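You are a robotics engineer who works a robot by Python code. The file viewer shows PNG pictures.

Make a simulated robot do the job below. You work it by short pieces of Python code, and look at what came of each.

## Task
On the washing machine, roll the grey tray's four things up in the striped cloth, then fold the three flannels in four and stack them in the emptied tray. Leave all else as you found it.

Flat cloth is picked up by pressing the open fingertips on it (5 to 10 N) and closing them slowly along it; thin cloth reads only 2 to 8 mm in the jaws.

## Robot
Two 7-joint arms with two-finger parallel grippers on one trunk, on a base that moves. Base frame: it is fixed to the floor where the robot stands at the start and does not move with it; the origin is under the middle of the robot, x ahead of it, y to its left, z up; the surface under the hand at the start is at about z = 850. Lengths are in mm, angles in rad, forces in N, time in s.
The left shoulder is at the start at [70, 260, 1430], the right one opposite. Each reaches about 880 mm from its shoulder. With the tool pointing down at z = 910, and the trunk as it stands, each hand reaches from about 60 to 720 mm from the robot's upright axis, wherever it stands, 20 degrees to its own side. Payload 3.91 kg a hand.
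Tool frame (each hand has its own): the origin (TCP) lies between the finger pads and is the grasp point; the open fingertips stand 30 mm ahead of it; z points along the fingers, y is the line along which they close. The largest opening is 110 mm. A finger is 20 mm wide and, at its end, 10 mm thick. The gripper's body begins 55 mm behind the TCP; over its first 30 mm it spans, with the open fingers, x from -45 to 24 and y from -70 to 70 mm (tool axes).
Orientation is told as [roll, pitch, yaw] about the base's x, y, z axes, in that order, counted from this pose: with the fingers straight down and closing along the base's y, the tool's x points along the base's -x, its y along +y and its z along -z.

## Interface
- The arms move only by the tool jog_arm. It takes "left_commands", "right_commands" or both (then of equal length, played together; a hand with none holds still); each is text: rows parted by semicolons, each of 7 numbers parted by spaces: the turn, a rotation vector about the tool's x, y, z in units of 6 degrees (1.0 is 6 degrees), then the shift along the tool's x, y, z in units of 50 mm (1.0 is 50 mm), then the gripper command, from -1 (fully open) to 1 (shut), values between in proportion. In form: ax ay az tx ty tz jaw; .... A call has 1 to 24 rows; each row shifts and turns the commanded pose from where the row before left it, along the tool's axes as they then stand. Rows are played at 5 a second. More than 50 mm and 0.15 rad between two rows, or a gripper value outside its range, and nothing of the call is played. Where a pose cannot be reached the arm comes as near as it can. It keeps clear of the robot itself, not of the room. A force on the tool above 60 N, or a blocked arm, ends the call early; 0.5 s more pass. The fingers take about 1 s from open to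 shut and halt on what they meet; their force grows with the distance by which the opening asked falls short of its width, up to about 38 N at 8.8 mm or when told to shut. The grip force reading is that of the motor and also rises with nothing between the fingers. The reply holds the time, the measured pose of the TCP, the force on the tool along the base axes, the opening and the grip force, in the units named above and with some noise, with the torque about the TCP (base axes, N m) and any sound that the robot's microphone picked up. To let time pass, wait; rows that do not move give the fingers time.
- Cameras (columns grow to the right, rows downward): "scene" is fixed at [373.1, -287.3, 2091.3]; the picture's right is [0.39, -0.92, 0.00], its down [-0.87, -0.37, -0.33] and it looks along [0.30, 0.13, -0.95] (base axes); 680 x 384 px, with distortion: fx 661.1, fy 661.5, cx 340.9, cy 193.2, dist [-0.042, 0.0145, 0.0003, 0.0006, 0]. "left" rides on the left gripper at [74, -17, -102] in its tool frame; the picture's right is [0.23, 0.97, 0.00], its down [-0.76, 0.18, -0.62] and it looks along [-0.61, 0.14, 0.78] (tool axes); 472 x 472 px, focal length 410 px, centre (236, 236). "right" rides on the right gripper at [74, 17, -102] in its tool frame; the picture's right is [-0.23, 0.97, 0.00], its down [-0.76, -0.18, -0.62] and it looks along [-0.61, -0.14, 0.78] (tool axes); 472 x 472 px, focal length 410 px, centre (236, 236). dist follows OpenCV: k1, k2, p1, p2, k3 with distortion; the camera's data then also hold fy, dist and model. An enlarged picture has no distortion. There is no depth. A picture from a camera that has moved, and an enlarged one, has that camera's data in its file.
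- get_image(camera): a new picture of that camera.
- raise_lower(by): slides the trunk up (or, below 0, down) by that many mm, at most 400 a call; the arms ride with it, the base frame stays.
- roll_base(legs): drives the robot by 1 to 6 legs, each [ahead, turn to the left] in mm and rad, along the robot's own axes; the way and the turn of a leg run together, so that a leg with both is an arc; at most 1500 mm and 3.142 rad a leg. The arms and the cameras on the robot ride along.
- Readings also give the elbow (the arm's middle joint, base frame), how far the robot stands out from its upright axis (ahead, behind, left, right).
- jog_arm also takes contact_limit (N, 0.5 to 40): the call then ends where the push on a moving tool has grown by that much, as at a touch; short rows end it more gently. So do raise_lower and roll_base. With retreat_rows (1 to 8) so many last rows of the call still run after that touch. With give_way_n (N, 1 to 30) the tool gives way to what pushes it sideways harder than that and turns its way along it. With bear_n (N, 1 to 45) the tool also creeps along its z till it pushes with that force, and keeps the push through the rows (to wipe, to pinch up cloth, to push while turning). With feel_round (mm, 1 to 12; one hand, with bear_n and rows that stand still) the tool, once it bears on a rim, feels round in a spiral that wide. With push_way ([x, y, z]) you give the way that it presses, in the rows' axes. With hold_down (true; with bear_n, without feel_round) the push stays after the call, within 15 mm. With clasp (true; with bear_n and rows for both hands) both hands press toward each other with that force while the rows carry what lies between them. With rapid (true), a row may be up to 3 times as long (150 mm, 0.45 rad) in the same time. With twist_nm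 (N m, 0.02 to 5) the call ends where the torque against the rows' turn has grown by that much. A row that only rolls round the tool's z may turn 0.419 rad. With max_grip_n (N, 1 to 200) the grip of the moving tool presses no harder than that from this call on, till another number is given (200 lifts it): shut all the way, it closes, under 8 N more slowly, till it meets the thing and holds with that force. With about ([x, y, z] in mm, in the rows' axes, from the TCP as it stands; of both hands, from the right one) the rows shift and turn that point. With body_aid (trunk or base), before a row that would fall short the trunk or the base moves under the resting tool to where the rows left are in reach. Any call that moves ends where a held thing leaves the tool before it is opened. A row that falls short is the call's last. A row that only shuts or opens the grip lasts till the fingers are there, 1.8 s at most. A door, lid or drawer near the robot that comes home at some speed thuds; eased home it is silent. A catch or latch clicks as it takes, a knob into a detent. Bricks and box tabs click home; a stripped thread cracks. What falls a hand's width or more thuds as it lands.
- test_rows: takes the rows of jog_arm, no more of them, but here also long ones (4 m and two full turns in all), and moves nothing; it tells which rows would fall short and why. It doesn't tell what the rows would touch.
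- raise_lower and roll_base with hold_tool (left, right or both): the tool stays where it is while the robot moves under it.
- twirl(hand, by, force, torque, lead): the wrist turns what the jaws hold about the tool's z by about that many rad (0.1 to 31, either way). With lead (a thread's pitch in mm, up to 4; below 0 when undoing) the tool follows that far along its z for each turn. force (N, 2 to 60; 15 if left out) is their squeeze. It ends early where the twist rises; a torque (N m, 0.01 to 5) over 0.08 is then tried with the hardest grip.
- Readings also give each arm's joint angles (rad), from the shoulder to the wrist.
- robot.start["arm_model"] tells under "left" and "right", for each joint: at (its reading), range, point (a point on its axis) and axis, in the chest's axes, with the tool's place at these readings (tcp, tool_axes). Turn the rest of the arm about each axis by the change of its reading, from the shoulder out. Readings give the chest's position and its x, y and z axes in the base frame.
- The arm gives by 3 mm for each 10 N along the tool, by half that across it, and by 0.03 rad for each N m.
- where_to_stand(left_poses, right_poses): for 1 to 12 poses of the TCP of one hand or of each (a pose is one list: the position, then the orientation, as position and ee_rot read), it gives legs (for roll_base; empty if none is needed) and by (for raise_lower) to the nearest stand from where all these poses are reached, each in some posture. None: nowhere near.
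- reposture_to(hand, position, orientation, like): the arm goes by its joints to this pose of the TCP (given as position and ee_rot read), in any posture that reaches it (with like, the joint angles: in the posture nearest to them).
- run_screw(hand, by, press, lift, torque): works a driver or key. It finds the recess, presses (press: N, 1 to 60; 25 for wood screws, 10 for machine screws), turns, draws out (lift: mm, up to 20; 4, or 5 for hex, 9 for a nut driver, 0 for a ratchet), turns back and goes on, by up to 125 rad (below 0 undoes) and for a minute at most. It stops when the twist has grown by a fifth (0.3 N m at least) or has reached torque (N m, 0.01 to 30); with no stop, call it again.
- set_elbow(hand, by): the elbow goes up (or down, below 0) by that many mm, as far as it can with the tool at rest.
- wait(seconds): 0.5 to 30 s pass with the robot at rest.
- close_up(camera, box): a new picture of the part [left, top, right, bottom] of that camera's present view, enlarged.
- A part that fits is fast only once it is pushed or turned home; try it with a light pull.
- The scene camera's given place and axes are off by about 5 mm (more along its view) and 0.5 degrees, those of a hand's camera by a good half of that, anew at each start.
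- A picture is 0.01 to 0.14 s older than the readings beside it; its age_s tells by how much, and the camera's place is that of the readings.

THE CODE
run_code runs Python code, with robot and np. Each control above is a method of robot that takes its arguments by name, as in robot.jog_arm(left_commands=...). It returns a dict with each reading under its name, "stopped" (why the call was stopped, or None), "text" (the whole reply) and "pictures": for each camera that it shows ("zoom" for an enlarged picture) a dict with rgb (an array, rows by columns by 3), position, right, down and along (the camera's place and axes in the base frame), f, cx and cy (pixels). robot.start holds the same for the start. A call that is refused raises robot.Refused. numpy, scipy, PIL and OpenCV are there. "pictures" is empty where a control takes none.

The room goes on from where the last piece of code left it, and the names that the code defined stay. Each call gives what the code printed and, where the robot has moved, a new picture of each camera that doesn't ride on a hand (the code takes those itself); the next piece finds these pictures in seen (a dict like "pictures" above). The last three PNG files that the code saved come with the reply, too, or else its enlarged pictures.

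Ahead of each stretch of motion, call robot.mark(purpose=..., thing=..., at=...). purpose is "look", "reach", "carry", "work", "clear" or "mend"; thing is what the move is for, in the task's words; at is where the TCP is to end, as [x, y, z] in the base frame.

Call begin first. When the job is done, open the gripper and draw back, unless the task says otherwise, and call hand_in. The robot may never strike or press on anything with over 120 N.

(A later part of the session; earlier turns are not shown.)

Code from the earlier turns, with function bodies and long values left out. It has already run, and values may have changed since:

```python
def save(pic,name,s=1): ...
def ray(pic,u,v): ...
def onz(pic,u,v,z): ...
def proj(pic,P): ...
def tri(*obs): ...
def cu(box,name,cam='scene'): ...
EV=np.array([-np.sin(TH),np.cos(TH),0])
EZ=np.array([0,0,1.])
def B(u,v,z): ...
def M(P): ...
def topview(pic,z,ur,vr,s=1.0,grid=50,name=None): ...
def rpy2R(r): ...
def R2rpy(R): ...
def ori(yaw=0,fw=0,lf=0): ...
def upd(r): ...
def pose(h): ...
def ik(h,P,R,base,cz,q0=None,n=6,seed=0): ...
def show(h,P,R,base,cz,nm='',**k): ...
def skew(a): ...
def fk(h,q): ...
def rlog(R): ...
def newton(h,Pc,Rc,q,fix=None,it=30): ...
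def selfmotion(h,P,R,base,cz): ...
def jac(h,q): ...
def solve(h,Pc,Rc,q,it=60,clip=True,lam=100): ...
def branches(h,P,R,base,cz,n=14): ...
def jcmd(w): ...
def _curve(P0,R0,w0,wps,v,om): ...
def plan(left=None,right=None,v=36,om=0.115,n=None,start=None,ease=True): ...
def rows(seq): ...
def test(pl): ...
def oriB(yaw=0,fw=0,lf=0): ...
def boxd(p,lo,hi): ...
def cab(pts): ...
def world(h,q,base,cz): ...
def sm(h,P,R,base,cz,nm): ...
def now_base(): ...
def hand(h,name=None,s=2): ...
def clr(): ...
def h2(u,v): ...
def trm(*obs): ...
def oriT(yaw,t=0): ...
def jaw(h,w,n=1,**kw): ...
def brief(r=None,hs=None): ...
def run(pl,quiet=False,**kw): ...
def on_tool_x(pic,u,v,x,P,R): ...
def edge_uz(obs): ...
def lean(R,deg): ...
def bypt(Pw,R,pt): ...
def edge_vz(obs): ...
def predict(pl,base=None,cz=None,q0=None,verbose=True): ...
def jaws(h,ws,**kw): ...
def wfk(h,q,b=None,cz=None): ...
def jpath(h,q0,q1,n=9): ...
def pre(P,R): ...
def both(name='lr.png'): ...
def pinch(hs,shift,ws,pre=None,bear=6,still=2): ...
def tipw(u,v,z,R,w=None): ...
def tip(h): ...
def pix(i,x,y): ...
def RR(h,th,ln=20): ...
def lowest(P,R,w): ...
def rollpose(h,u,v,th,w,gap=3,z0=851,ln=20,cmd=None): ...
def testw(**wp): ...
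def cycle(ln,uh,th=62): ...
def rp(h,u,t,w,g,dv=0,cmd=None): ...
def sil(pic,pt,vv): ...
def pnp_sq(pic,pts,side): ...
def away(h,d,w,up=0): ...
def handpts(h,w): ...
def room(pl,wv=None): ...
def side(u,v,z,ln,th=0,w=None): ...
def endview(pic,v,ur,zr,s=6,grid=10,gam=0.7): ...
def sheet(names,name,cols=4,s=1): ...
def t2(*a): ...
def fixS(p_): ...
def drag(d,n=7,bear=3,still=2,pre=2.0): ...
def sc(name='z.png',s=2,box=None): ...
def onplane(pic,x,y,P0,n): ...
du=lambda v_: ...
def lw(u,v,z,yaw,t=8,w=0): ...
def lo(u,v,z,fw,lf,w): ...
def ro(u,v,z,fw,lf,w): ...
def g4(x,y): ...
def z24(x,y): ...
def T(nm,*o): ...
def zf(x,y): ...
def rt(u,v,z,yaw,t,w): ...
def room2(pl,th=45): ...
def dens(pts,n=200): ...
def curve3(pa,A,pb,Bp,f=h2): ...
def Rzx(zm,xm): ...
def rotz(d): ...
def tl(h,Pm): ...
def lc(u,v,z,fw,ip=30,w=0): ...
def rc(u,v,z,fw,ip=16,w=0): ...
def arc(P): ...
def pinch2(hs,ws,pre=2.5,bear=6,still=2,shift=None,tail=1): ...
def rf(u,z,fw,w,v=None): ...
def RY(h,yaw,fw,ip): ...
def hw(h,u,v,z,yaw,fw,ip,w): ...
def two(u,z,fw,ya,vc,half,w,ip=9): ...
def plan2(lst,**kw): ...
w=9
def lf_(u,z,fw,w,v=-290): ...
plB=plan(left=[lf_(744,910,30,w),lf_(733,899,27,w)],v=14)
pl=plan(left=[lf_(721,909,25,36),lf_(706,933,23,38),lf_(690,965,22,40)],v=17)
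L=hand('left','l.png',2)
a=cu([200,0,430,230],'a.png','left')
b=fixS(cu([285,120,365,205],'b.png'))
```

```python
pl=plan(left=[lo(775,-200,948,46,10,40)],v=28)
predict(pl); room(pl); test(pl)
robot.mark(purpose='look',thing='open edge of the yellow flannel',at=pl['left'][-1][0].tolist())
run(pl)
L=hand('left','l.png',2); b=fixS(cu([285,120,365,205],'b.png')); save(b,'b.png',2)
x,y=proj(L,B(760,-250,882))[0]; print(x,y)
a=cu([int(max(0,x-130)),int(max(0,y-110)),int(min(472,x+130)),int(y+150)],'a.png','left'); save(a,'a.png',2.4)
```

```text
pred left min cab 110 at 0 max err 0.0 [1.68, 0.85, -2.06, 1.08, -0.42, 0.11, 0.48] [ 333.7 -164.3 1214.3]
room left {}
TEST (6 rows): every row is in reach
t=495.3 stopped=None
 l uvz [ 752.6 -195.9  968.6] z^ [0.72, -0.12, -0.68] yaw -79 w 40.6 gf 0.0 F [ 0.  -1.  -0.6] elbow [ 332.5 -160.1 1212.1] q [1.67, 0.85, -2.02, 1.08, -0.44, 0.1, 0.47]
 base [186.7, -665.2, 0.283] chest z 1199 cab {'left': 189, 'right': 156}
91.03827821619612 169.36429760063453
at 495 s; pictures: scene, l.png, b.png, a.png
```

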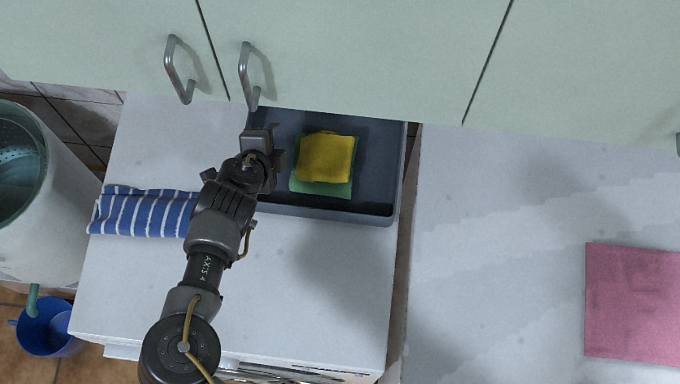

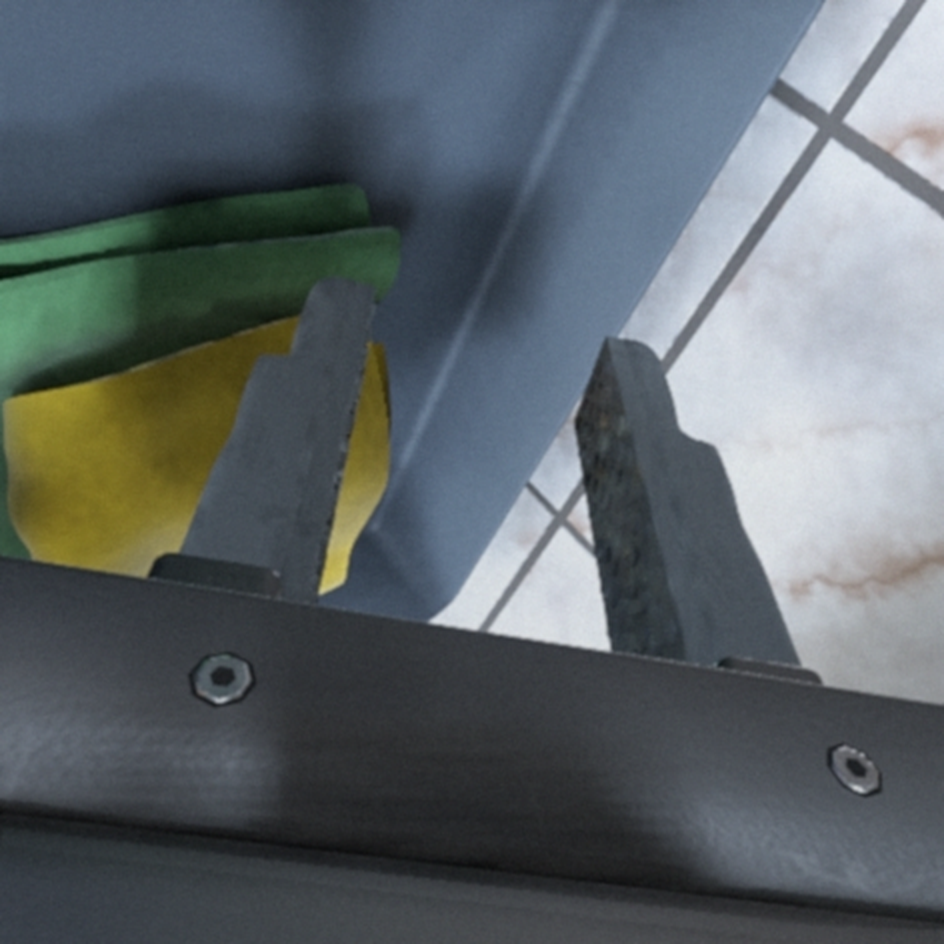

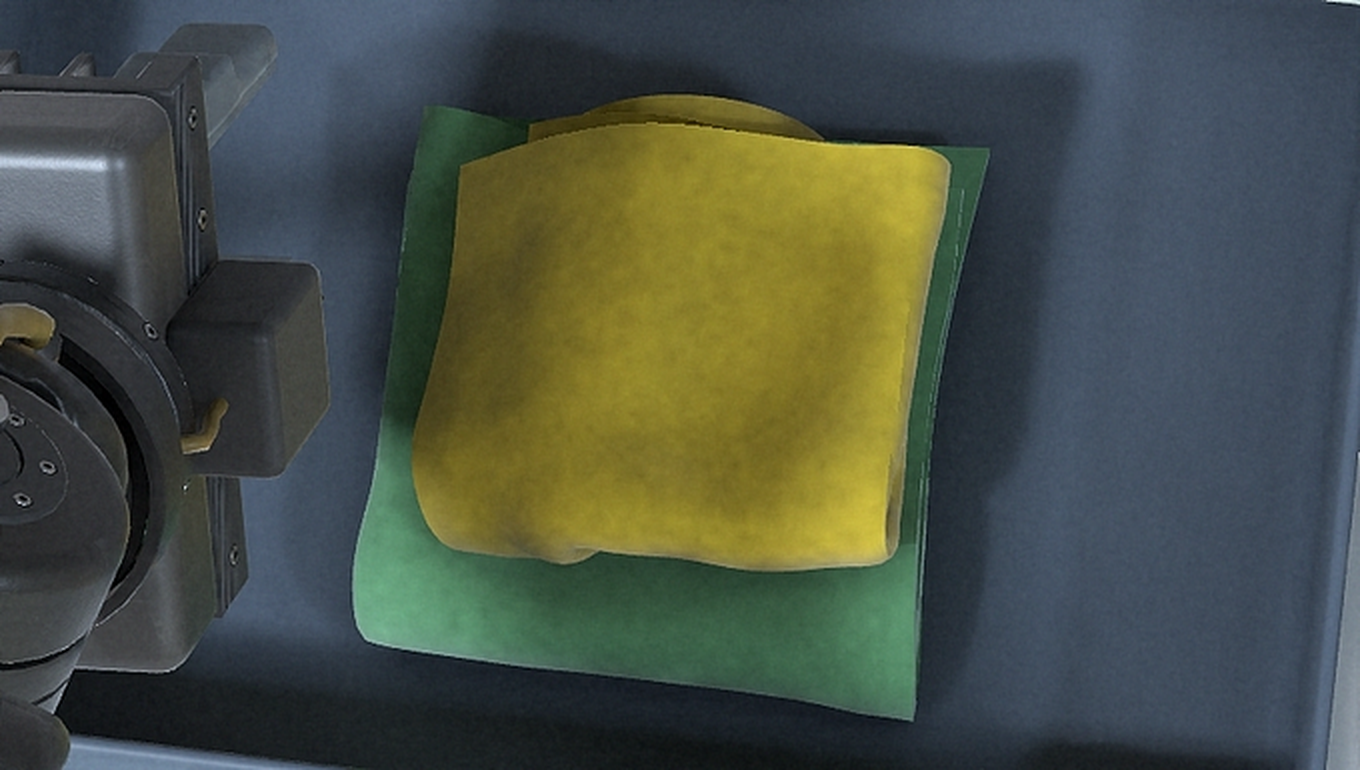

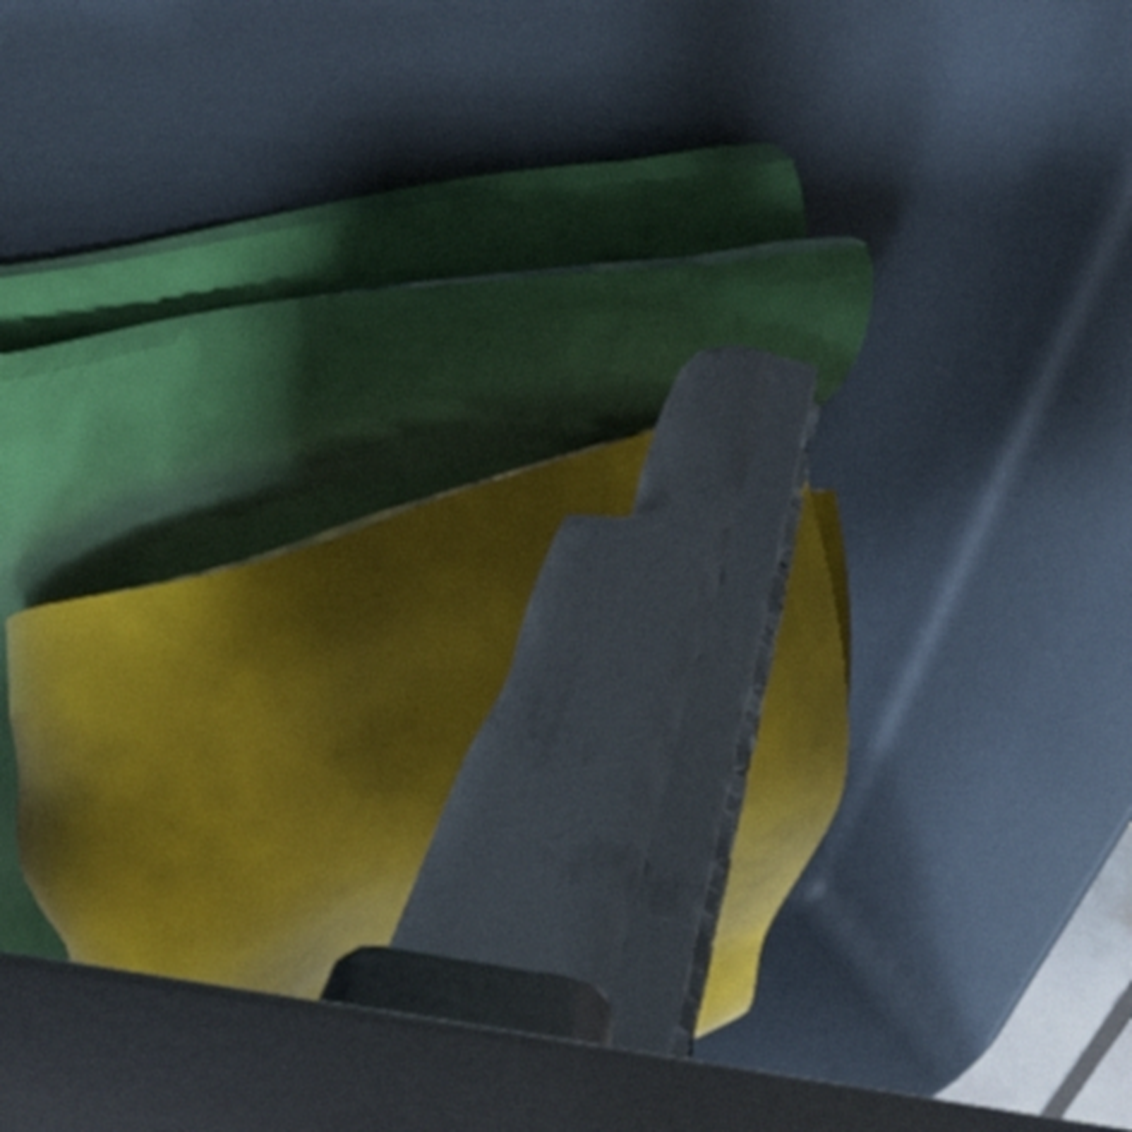

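```python
for nm,x,y,z in[('FR',948,165,890),('R mid',915,360,892),('R mid low',922,380,880),('NR',888,555,892),('NR low',903,520,880),('FL',461,166,885),('NL',440,540,888),('L',413,460,890),('low far',680,95,878),('tuck',590,110,878),('g FR',988,150,866),('g NR',914,720,872),('g R mid',938,400,870)]:
    print(nm,np.round(M(onz(b,*h2(x,y),z)),1))
def lv(u,v,z,fw,lf,w): return tipw(u,v,z,ori(-180,fw,lf),w)
pl=plan(left=[tipw(772,-260,955,ori(-125,38,2),44),lv(768,-322,935,26,10,44),lv(768,-332,900,24,12,44)],v=26,om=0.13)
predict(pl); room(pl); room2(pl,90); test(pl)
P,R_,_=pl['left'][-1]
for s in(-1,1): print(np.round(M(P+R_@np.array([-10,s*22,30])),1),np.round(M(P+R_@np.array([10,s*22,30])),1))
```

```text
FR [ 815.3 -346.9  890. ]
R mid [ 768.  -345.1  892. ]
R mid low [ 768.4 -346.7  880. ]
NR [ 722.9 -344.5  892. ]
NR low [ 735.6 -346.4  880. ]
FL [ 804.5 -240.7  885. ]
NL [ 716.3 -248.7  888. ]
L [ 733.  -240.6  890. ]
low far [ 830.3 -285.7  878. ]
tuck [ 824.3 -266.4  878. ]
g FR [ 830.5 -354.7  866. ]
g NR [ 693.3 -353.7  872. ]
g R mid [ 768.1 -350.5  870. ]
pred left min cab 123 at 13 max err 0.2 [1.79, 0.27, -2.55, 0.95, -0.73, 0.22, -0.72] [ 429.6 -347.7 1255.4]
room left {}
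cupboard left {}
TEST (18 rows): every row is in reach
[ 758.9 -309.6  900.6] [ 777.1 -311.3  908.6]
[ 758.9 -352.7  891.4] [ 777.1 -354.4  899.4]
at 495 s; pictures: scene
```

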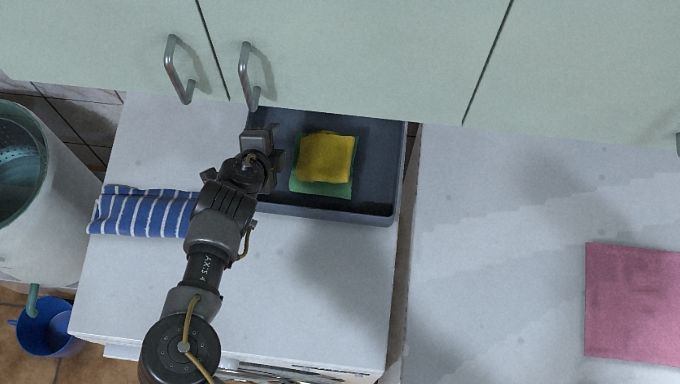

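```python
pl=plan(left=[tipw(774,-260,955,ori(-125,38,2),44),lv(773,-322,937,26,10,44),lv(773,-332,906,24,12,44)],v=26,om=0.135)
robot.mark(purpose='mend',thing='yellow flannel',at=pl['left'][-1][0].tolist())
run(pl)
L=hand('left','l.png',2); b=fixS(cu([285,120,385,205],'b.png')); save(b,'b.png',2); print(tip('left'))
```

```text
t=499.2 stopped=None
 l uvz [ 760.7 -338.9  932.6] z^ [0.41, 0.19, -0.89] yaw -180 w 43.3 gf 0.0 F [-0.7 -1.  -0.2] elbow [ 430.2 -336.4 1228. ] q [1.7, 0.31, -2.2, 0.82, -0.96, 0.08, -0.98]
 base [186.7, -665.2, 0.283] chest z 1198 cab {'left': 142, 'right': 156}
[ 772.8 -333.1  905.8]
at 499 s; pictures: scene, l.png, b.png
```

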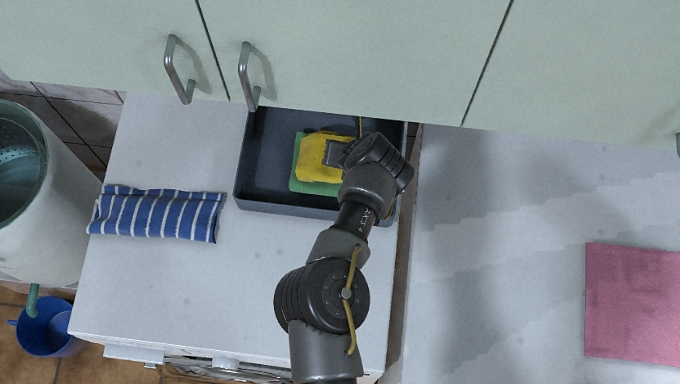

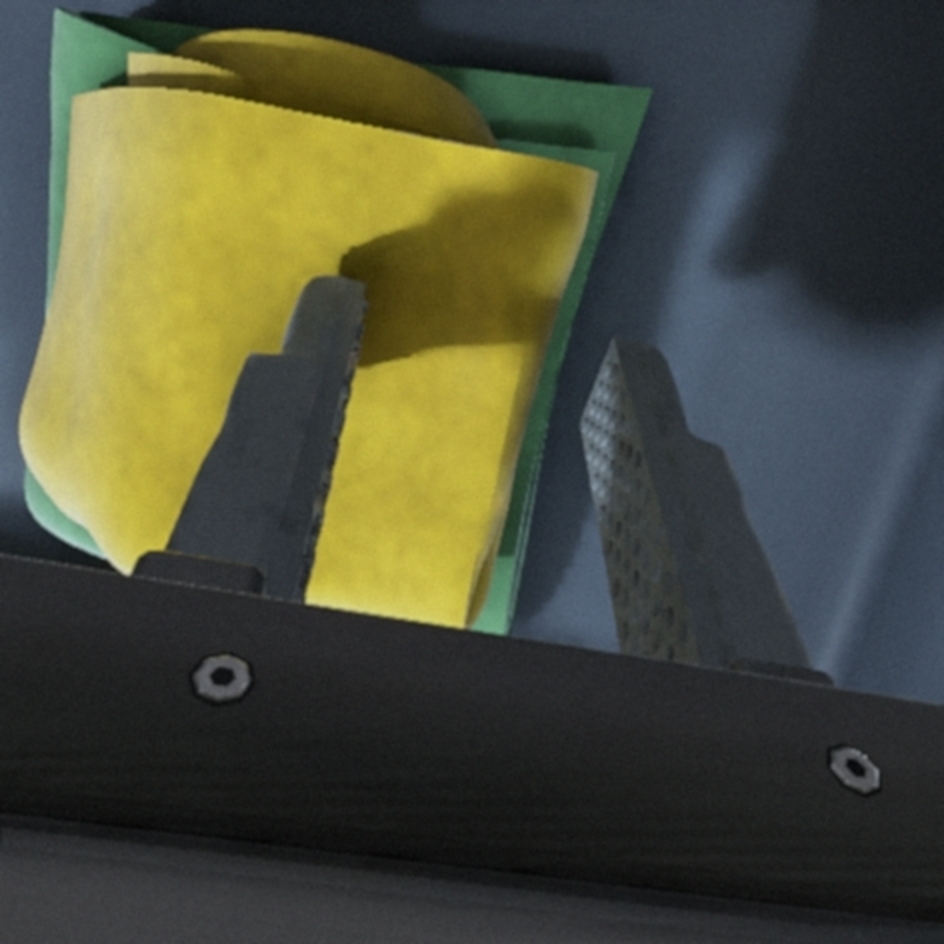

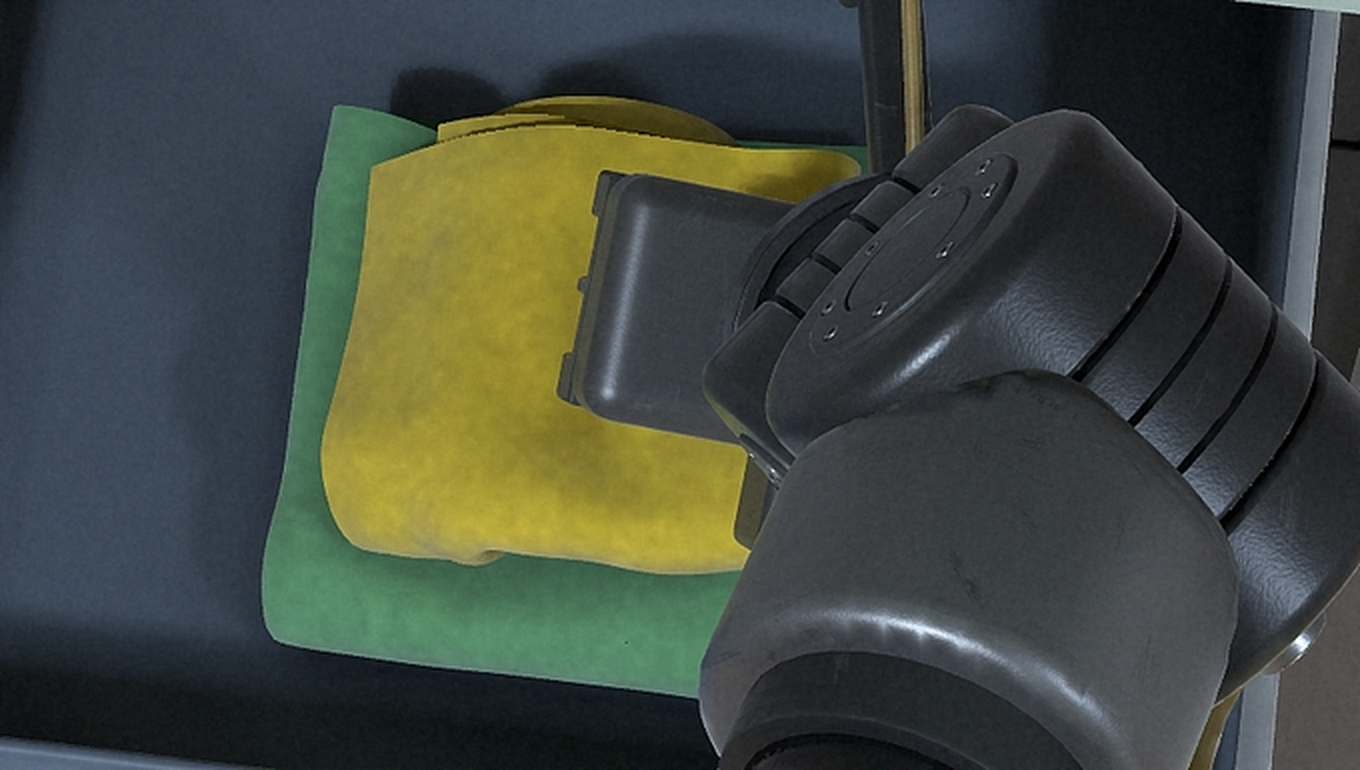

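```python
T('y FL',(L,*h2(73,96)),(b,*h2(371,166)))
T('y inner FL',(L,*h2(128,53)),(b,*h2(439,122)))
T('y FR',(L,*h2(597,172)),(b,*h2(858,165)))
T('y low apex',(L,*h2(255,29)),(b,*h2(575,96)))
T('g FL',(L,*h2(56,10)),(b,*h2(335,105)))
T('y L bulge',(L,*h2(20,420)),(b,*h2(322,450)))
for x,y,z in[(651,89,866),(614,153,870),(597,172,890),(530,400,892),(495,145,876),(470,625,895),(490,590,880)]: print(np.round(M(onz(L,*h2(x,y),z)),1))
```

```text
y FL [ 802.6 -241.5  888.7] [0.4 0.4]
y inner FL [ 811.9 -255.6  894.9] [0.6 0.6]
y FR [ 805.1 -348.1  913.1] [0.3 0.3]
y low apex [ 817.6 -284.7  905.4] [0.2 0.2]
g FL [ 819.6 -230.6  880.1] [0.6 0.6]
y L bulge [ 734.3 -240.2  894. ] [0.6 0.6]
[ 829.9 -355.6  866. ]
[ 815.4 -351.   870. ]
[ 808.3 -348.4  890. ]
[ 763.1 -345.8  892. ]
[ 811.3 -326.5  876. ]
[ 713.8 -344.1  895. ]
[ 716.7 -346.4  880. ]
at 499 s; pictures: none, as the robot has not moved
```

```python
pl=plan(left=[lv(770,-332,892,24,16,44)],v=10)
room(pl); run(pl,quiet=True); brief()
P,R_=pose('left'); yl=R_[:,1]*np.sign(R_[:,1]@EV)
pinch2(['left'],[38,32,26,20],pre=1.5,bear=3,still=2,shift={'left':yl*12})
L=hand('left','l.png',2); b=fixS(cu([285,120,385,205],'b.png')); save(b,'b.png',2); print(tip('left'))
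```

```text
room left {}
t=500.2 stopped=None
 l uvz [ 758.3 -338.4  918.1] z^ [0.4, 0.25, -0.88] yaw 180 w 43.3 gf 0.0 F [-0.3 -1.1 -0.1] elbow [ 432.8 -345.5 1219. ] q [1.68, 0.28, -2.22, 0.82, -0.97, 0.03, -0.98]
 base [186.7, -665.2, 0.283] chest z 1198 cab {'left': 156, 'right': 156}
t=502.1 stopped=None
 l uvz [ 760.8 -326.2  915.4] z^ [0.4, 0.25, -0.88] yaw 180 w 19.5 gf 0.3 F [-0.9 -1.7  0.4] elbow [ 432.4 -343.3 1215. ] q [1.67, 0.29, -2.24, 0.78, -0.95, 0.05, -1.0]
 base [186.7, -665.2, 0.283] chest z 1198 cab {'left': 159, 'right': 155}
[ 772.9 -318.6  889. ]
at 502 s; pictures: scene, l.png, b.png
```

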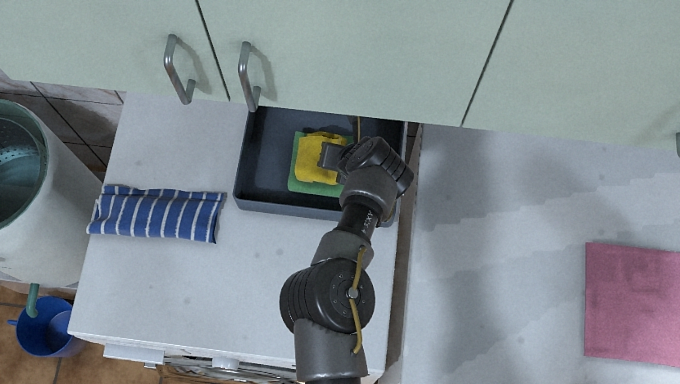

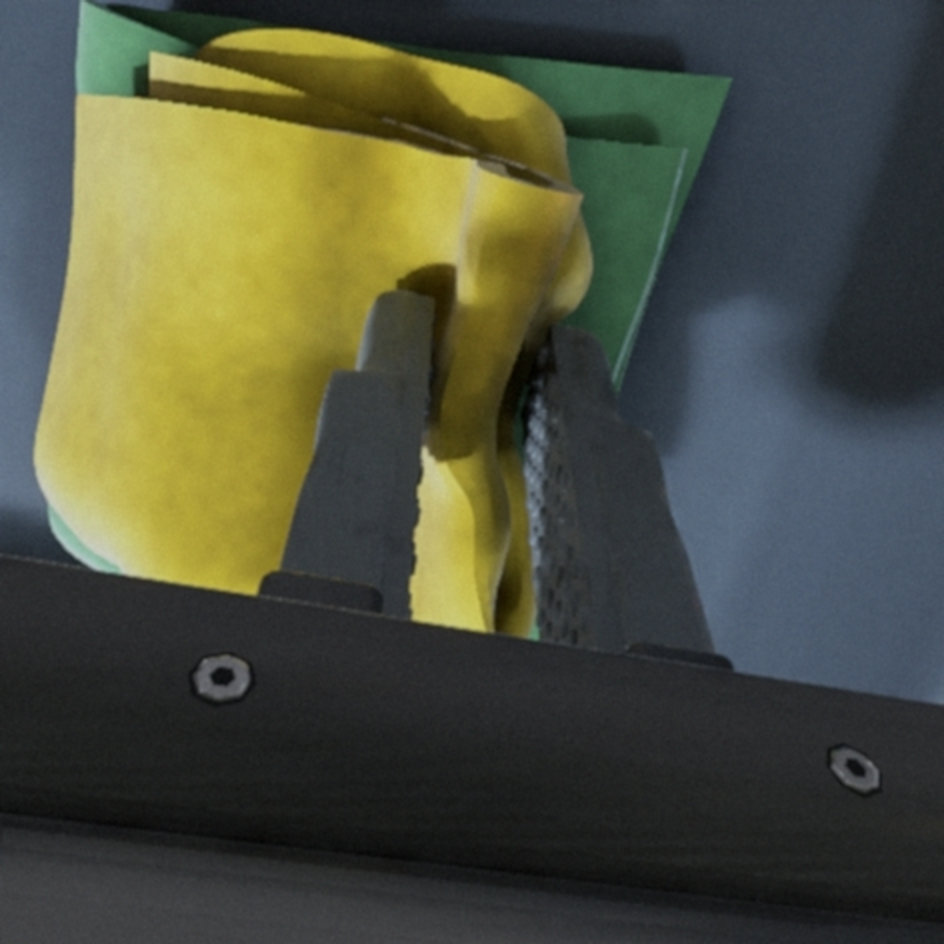

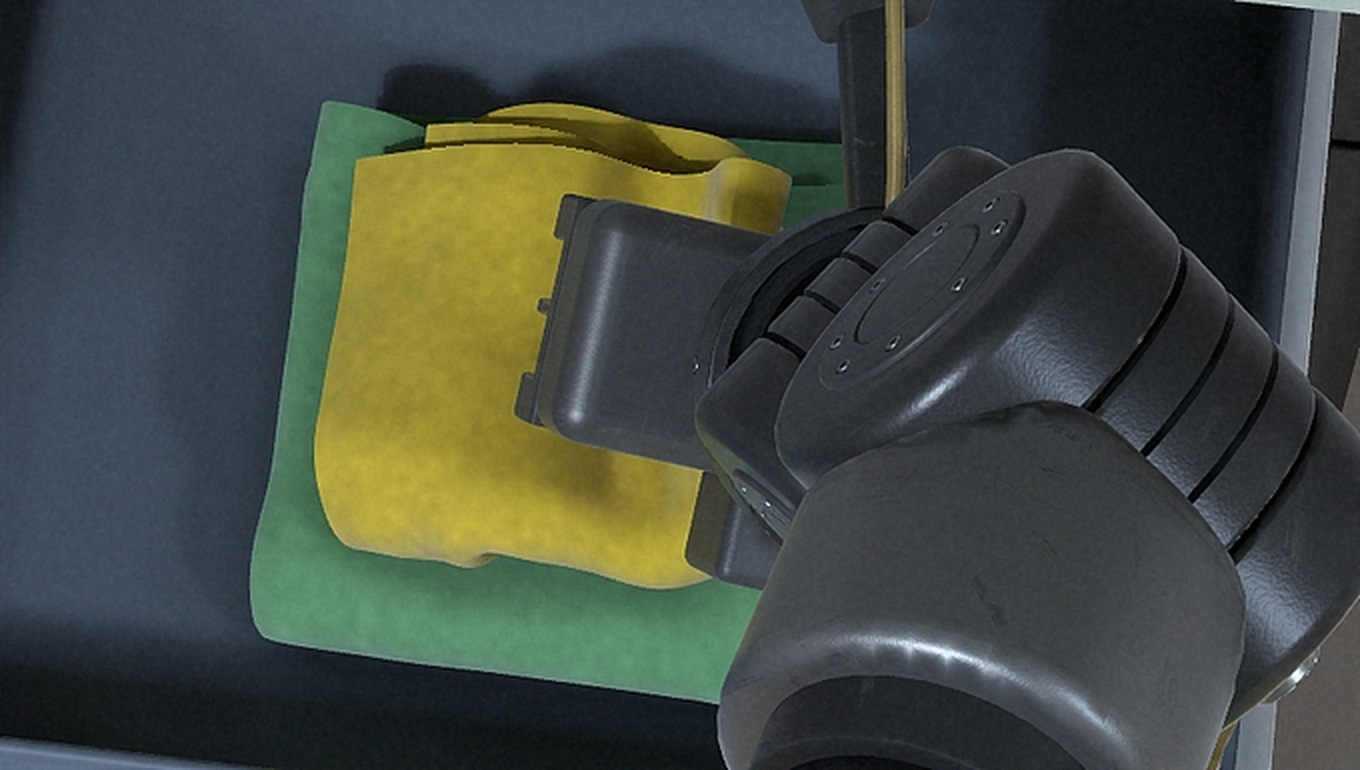

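```python
P,R_=pose('left')
run(plan(left=[(P-6*EZ+1*EV,R_,19.5)],n=1,ease=False),quiet=True)
jaw('left',9); brief()
L=hand('left','l.png',2); print(tip('left'))
```

```text
t=503.2 stopped=None
 l uvz [ 760.3 -324.6  910. ] z^ [0.41, 0.25, -0.88] yaw 180 w 12.1 gf 11.3 F [-0.3 -0.9  2.8] elbow [ 432.7 -342.3 1211. ] q [1.66, 0.29, -2.24, 0.78, -0.94, 0.05, -1.0]
 base [186.7, -665.2, 0.283] chest z 1198 cab {'left': 164, 'right': 156}
[ 772.5 -317.   883.7]
at 503 s; pictures: scene, l.png
```

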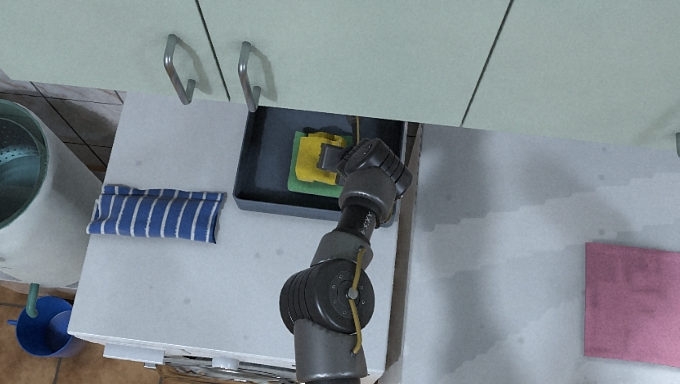

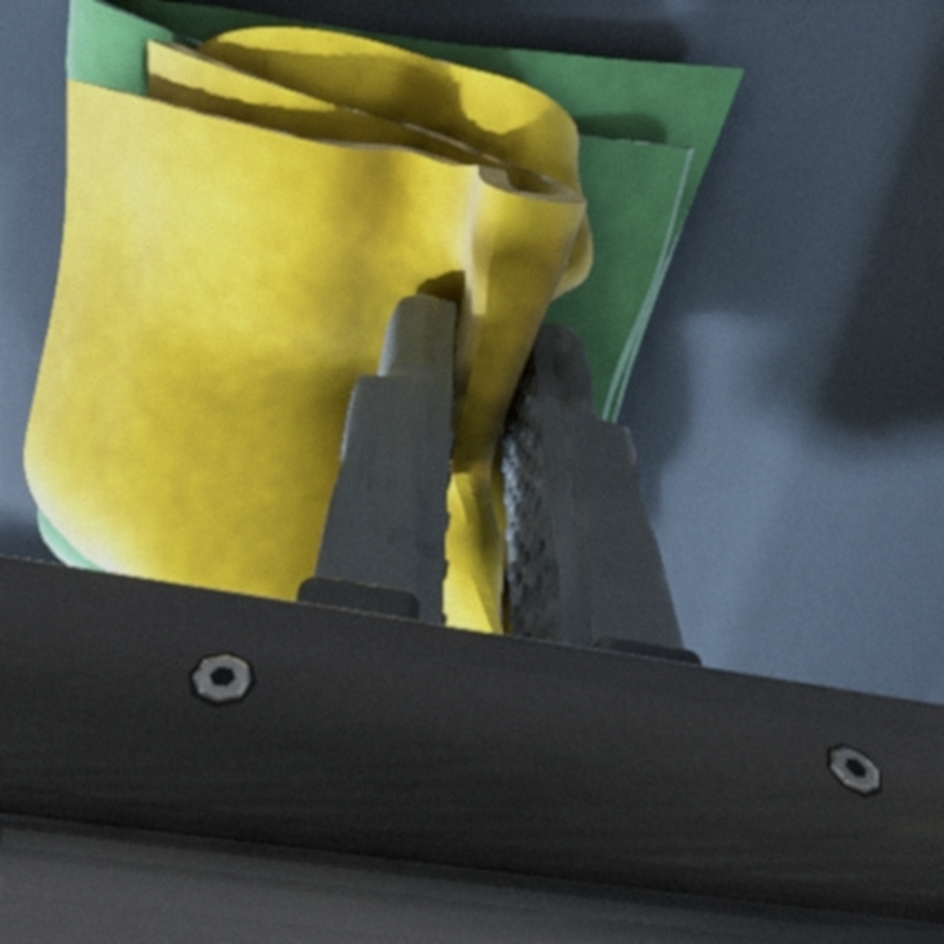

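```python
w=9
pl=plan(left=[lv(770,-310,925,25,10,w),lv(758,-303,972,29,2,w),lv(735,-305,1000,34,0,w)],v=22)
predict(pl); room(pl); room2(pl,90); test(pl)
robot.mark(purpose='mend',thing='yellow flannel',at=pl['left'][-1][0].tolist())
run(pl)
L=hand('left','l.png',2); Z=sc('z.png',2,[200,90,440,240]); print(tip('left'))
```

```text
pred left min cab 94 at 6 max err 0.2 [1.9, 0.7, -2.06, 1.33, -0.89, -0.05, -0.9] [ 359.  -208.2 1283.5]
room left {}
cupboard left {('wrist', 'cupb'): (76, 8)}
TEST (8 rows): every row is in reach
t=505.3 stopped=None
 l uvz [ 718.4 -304.7 1024.3] z^ [0.56, -0.0, -0.83] yaw -180 w 11.3 gf 9.4 F [-0.2 -1.1 -0.9] elbow [ 359.9 -205.6 1281. ] q [1.89, 0.7, -2.04, 1.33, -0.9, -0.06, -0.9]
 base [186.7, -665.2, 0.283] chest z 1198 cab {'left': 104, 'right': 156}
[ 735.2 -304.8  999.4]
at 506 s; pictures: scene, l.png, z.png
```

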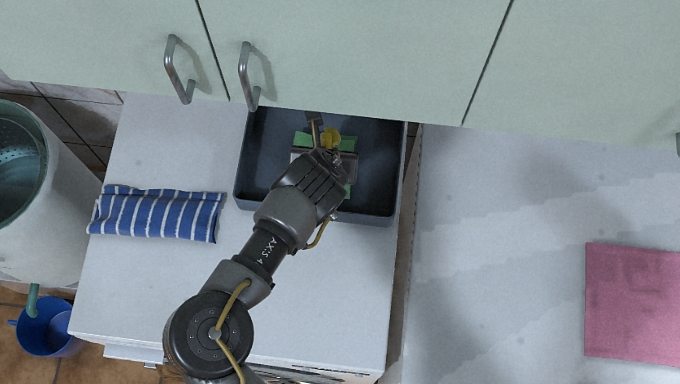

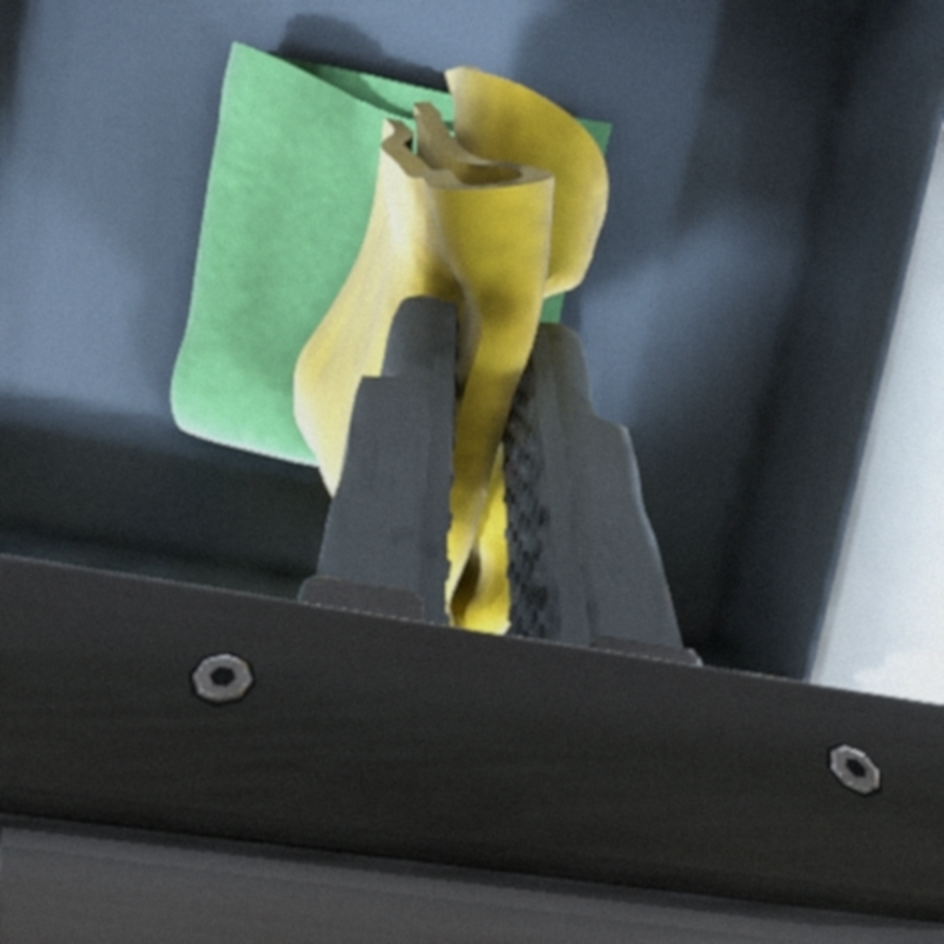

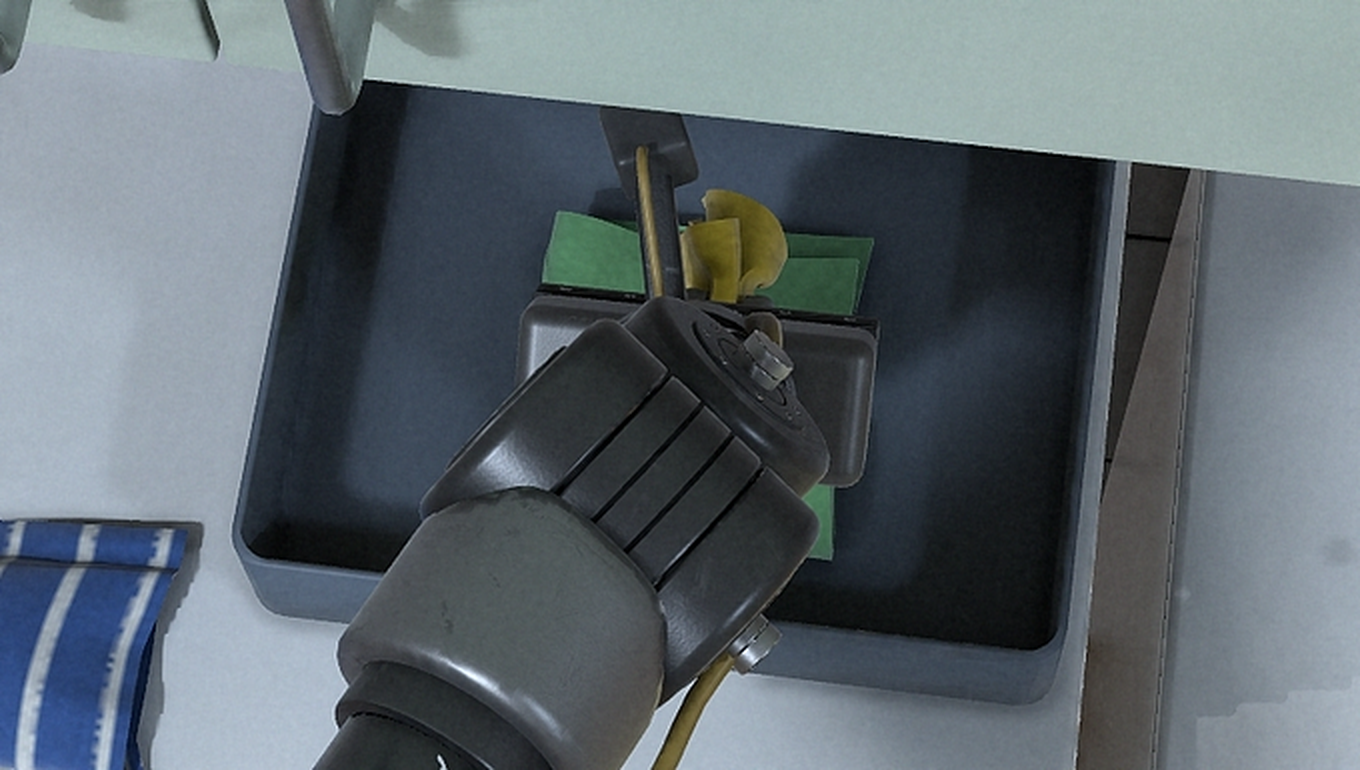

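```python
pl=plan(left=[lv(670,-340,1032,34,0,w),lv(575,-530,1020,26,0,w),lv(528,-690,982,22,0,w),lv(522,-712,952,22,0,w)],v=34)
q_=predict(pl); room(pl); room2(pl,90); test(pl)
plB=plan(left=[lv(521,-678,927,22,-5,w),lv(520,-640,901,22,-14,w),lv(520,-604,878,22,-26,w)],v=17,start={'left':pl['left'][-1]})
predict(plB,q0=q_); room(plB)
robot.mark(purpose='mend',thing='yellow flannel',at=plB['left'][-1][0].tolist())
run(pl,quiet=True); L1_=hand('left','l1.png',2)
run(plB)
L=hand('left','l.png',2); Z=sc('z.png',2,[400,200,680,384]); print(tip('left'))
```

```text
pred left min cab 104 at 0 max err 0.2 [1.89, -0.09, -1.88, 1.74, -1.28, -0.11, 0.25] [ 421.5 -492.9 1307.5]
room left {}
cupboard left {('wrist', 'cupb'): (74, 1)}
TEST (17 rows): every row is in reach
pred left min cab 219 at 4 max err 0.2 [1.6, 0.55, -1.9, 2.06, -0.77, -0.45, -0.14] [ 401.  -256.9 1199. ]
room left {}
t=513.4 stopped=None
 l uvz [ 508.5 -591.3  902.8] z^ [0.37, -0.4, -0.84] yaw 180 w 10.9 gf 8.7 F [ 0.2 -1.2  0. ] elbow [ 405.  -265.5 1223. ] q [1.68, 0.51, -2.02, 2.06, -0.68, -0.44, -0.12]
 base [186.7, -665.2, 0.283] chest z 1199 cab {'left': 244, 'right': 155}
[ 519.6 -603.5  877.7]
at 513 s; pictures: scene, l1.png, l.png, z.png
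```

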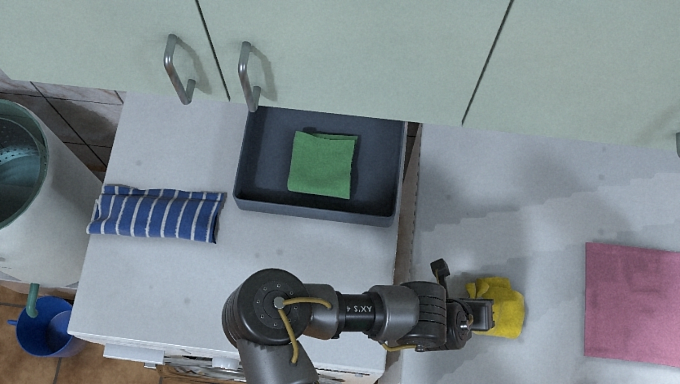

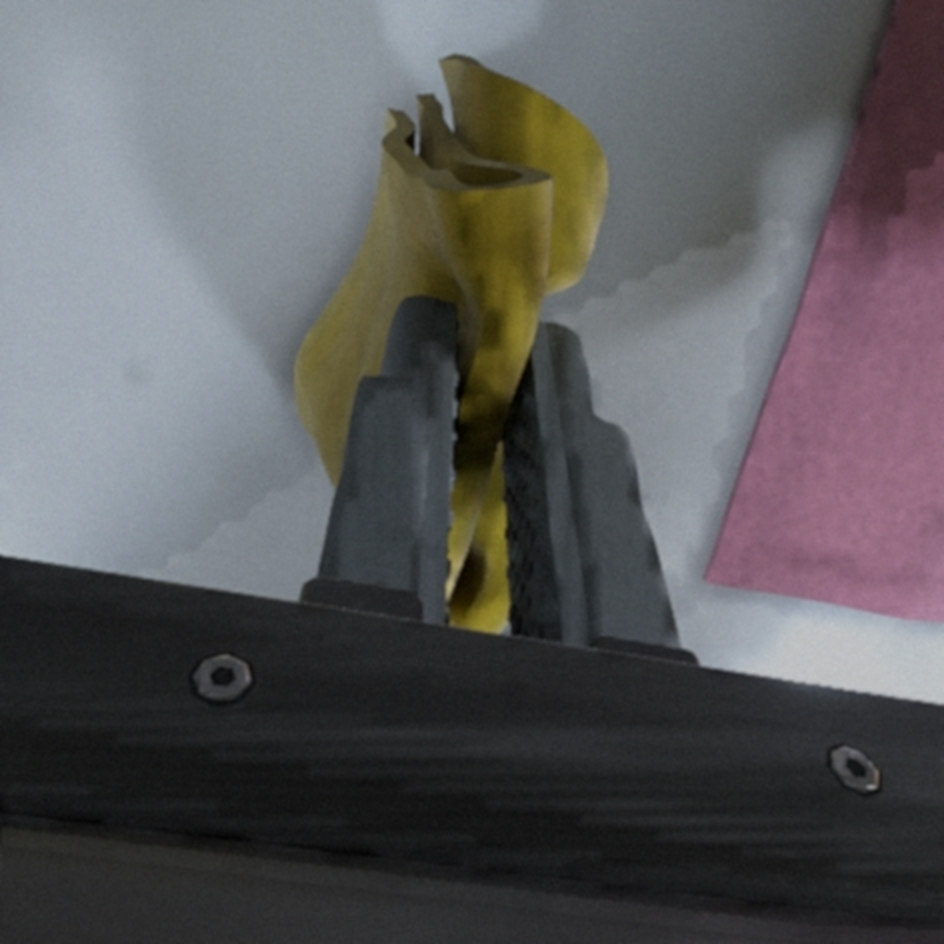

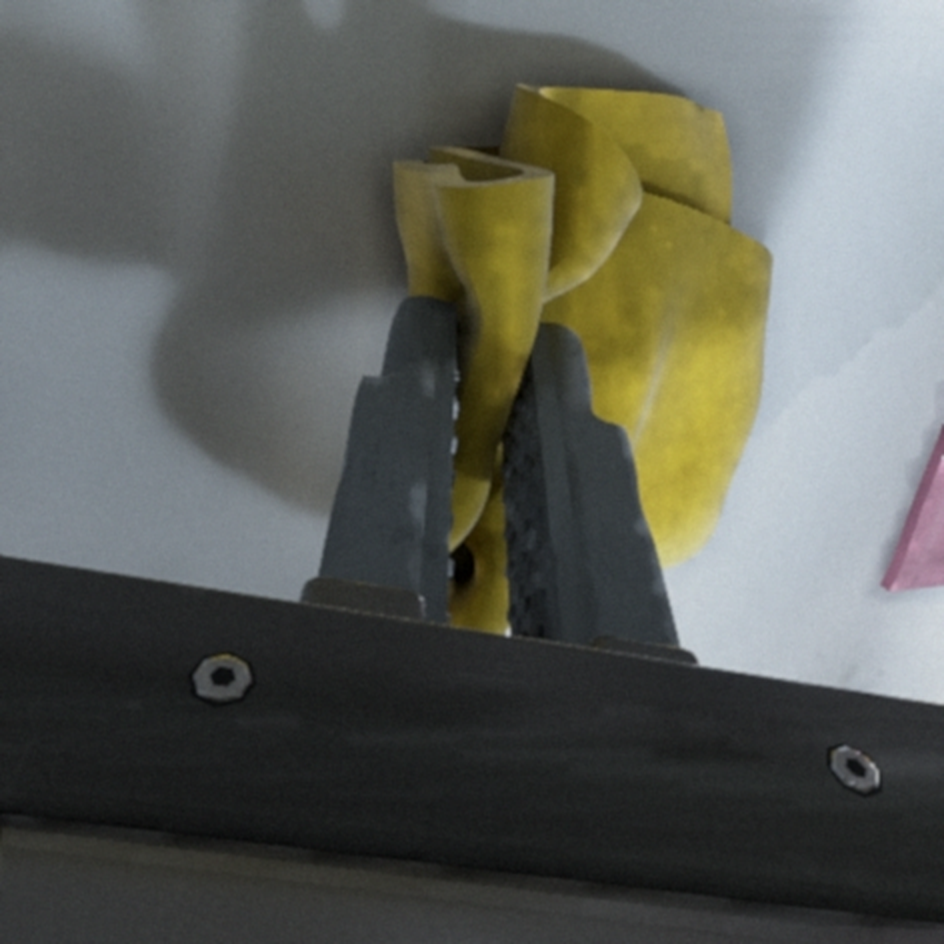

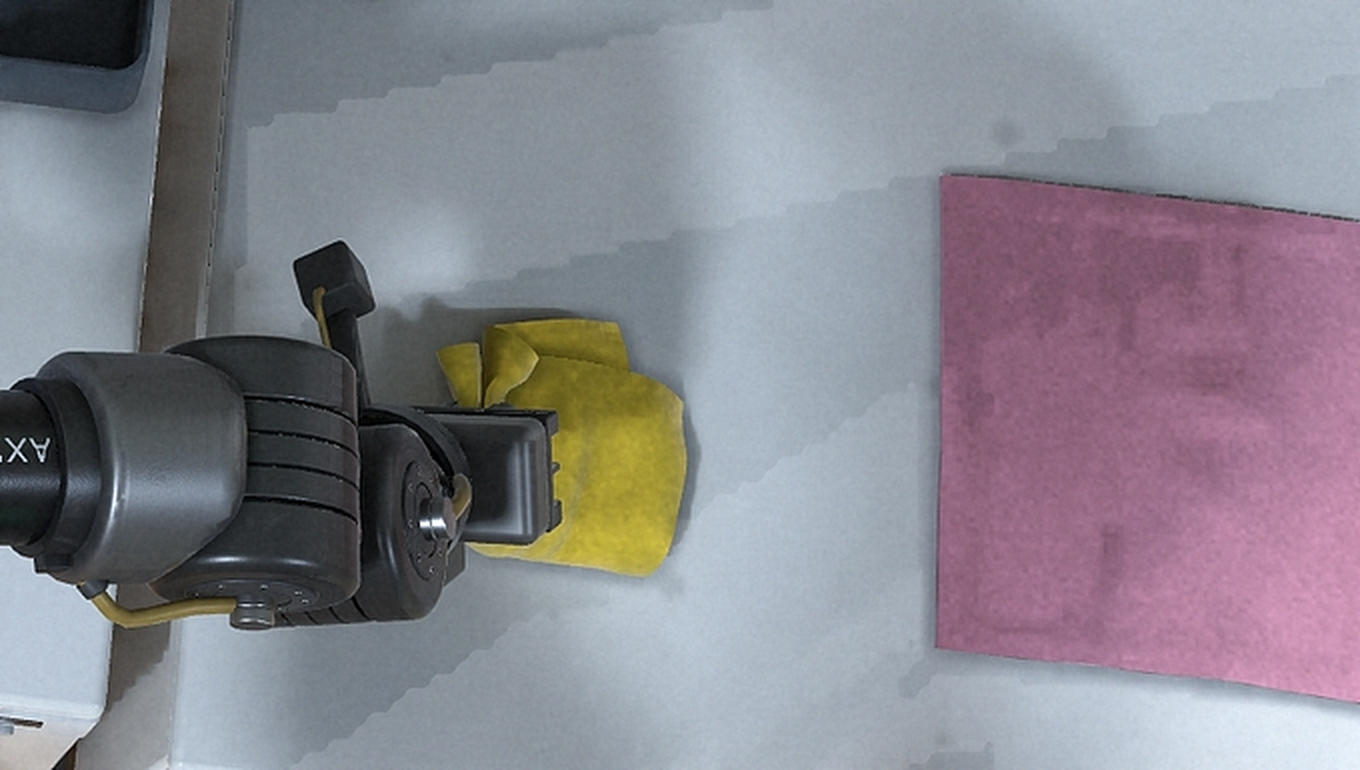

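```python
jaw('left',34)
pl=plan(left=[lv(519,-586,882,22,-26,38),lv(516,-566,900,22,-22,44),lv(505,-575,945,22,-10,50)],v=17)
predict(pl); room(pl)
robot.mark(purpose='clear',thing='yellow flannel',at=pl['left'][-1][0].tolist())
run(pl)
L=hand('left','l.png',2); Z=sc('z.png',2,[440,250,560,360]); print(tip('left'))
```

```text
pred left min cab 223 at 7 max err 0.3 [1.95, 0.37, -2.04, 2.16, -1.01, -0.28, 0.19] [ 404.8 -317.9 1320.9]
room left {('finger', 'counter'): (np.float64(10.7), 0.0)}
t=516.2 stopped=None
 l uvz [ 493.6 -568.9  972.6] z^ [0.37, -0.17, -0.91] yaw 180 w 49.1 gf 0.0 F [-0.1 -0.8 -0.5] elbow [ 404.4 -314.3 1320. ] q [1.95, 0.38, -2.04, 2.16, -1.0, -0.29, 0.18]
 base [186.7, -665.2, 0.283] chest z 1199 cab {'left': 224, 'right': 156}
[ 504.8 -574.   945.2]
at 516 s; pictures: scene, l.png, z.png
```

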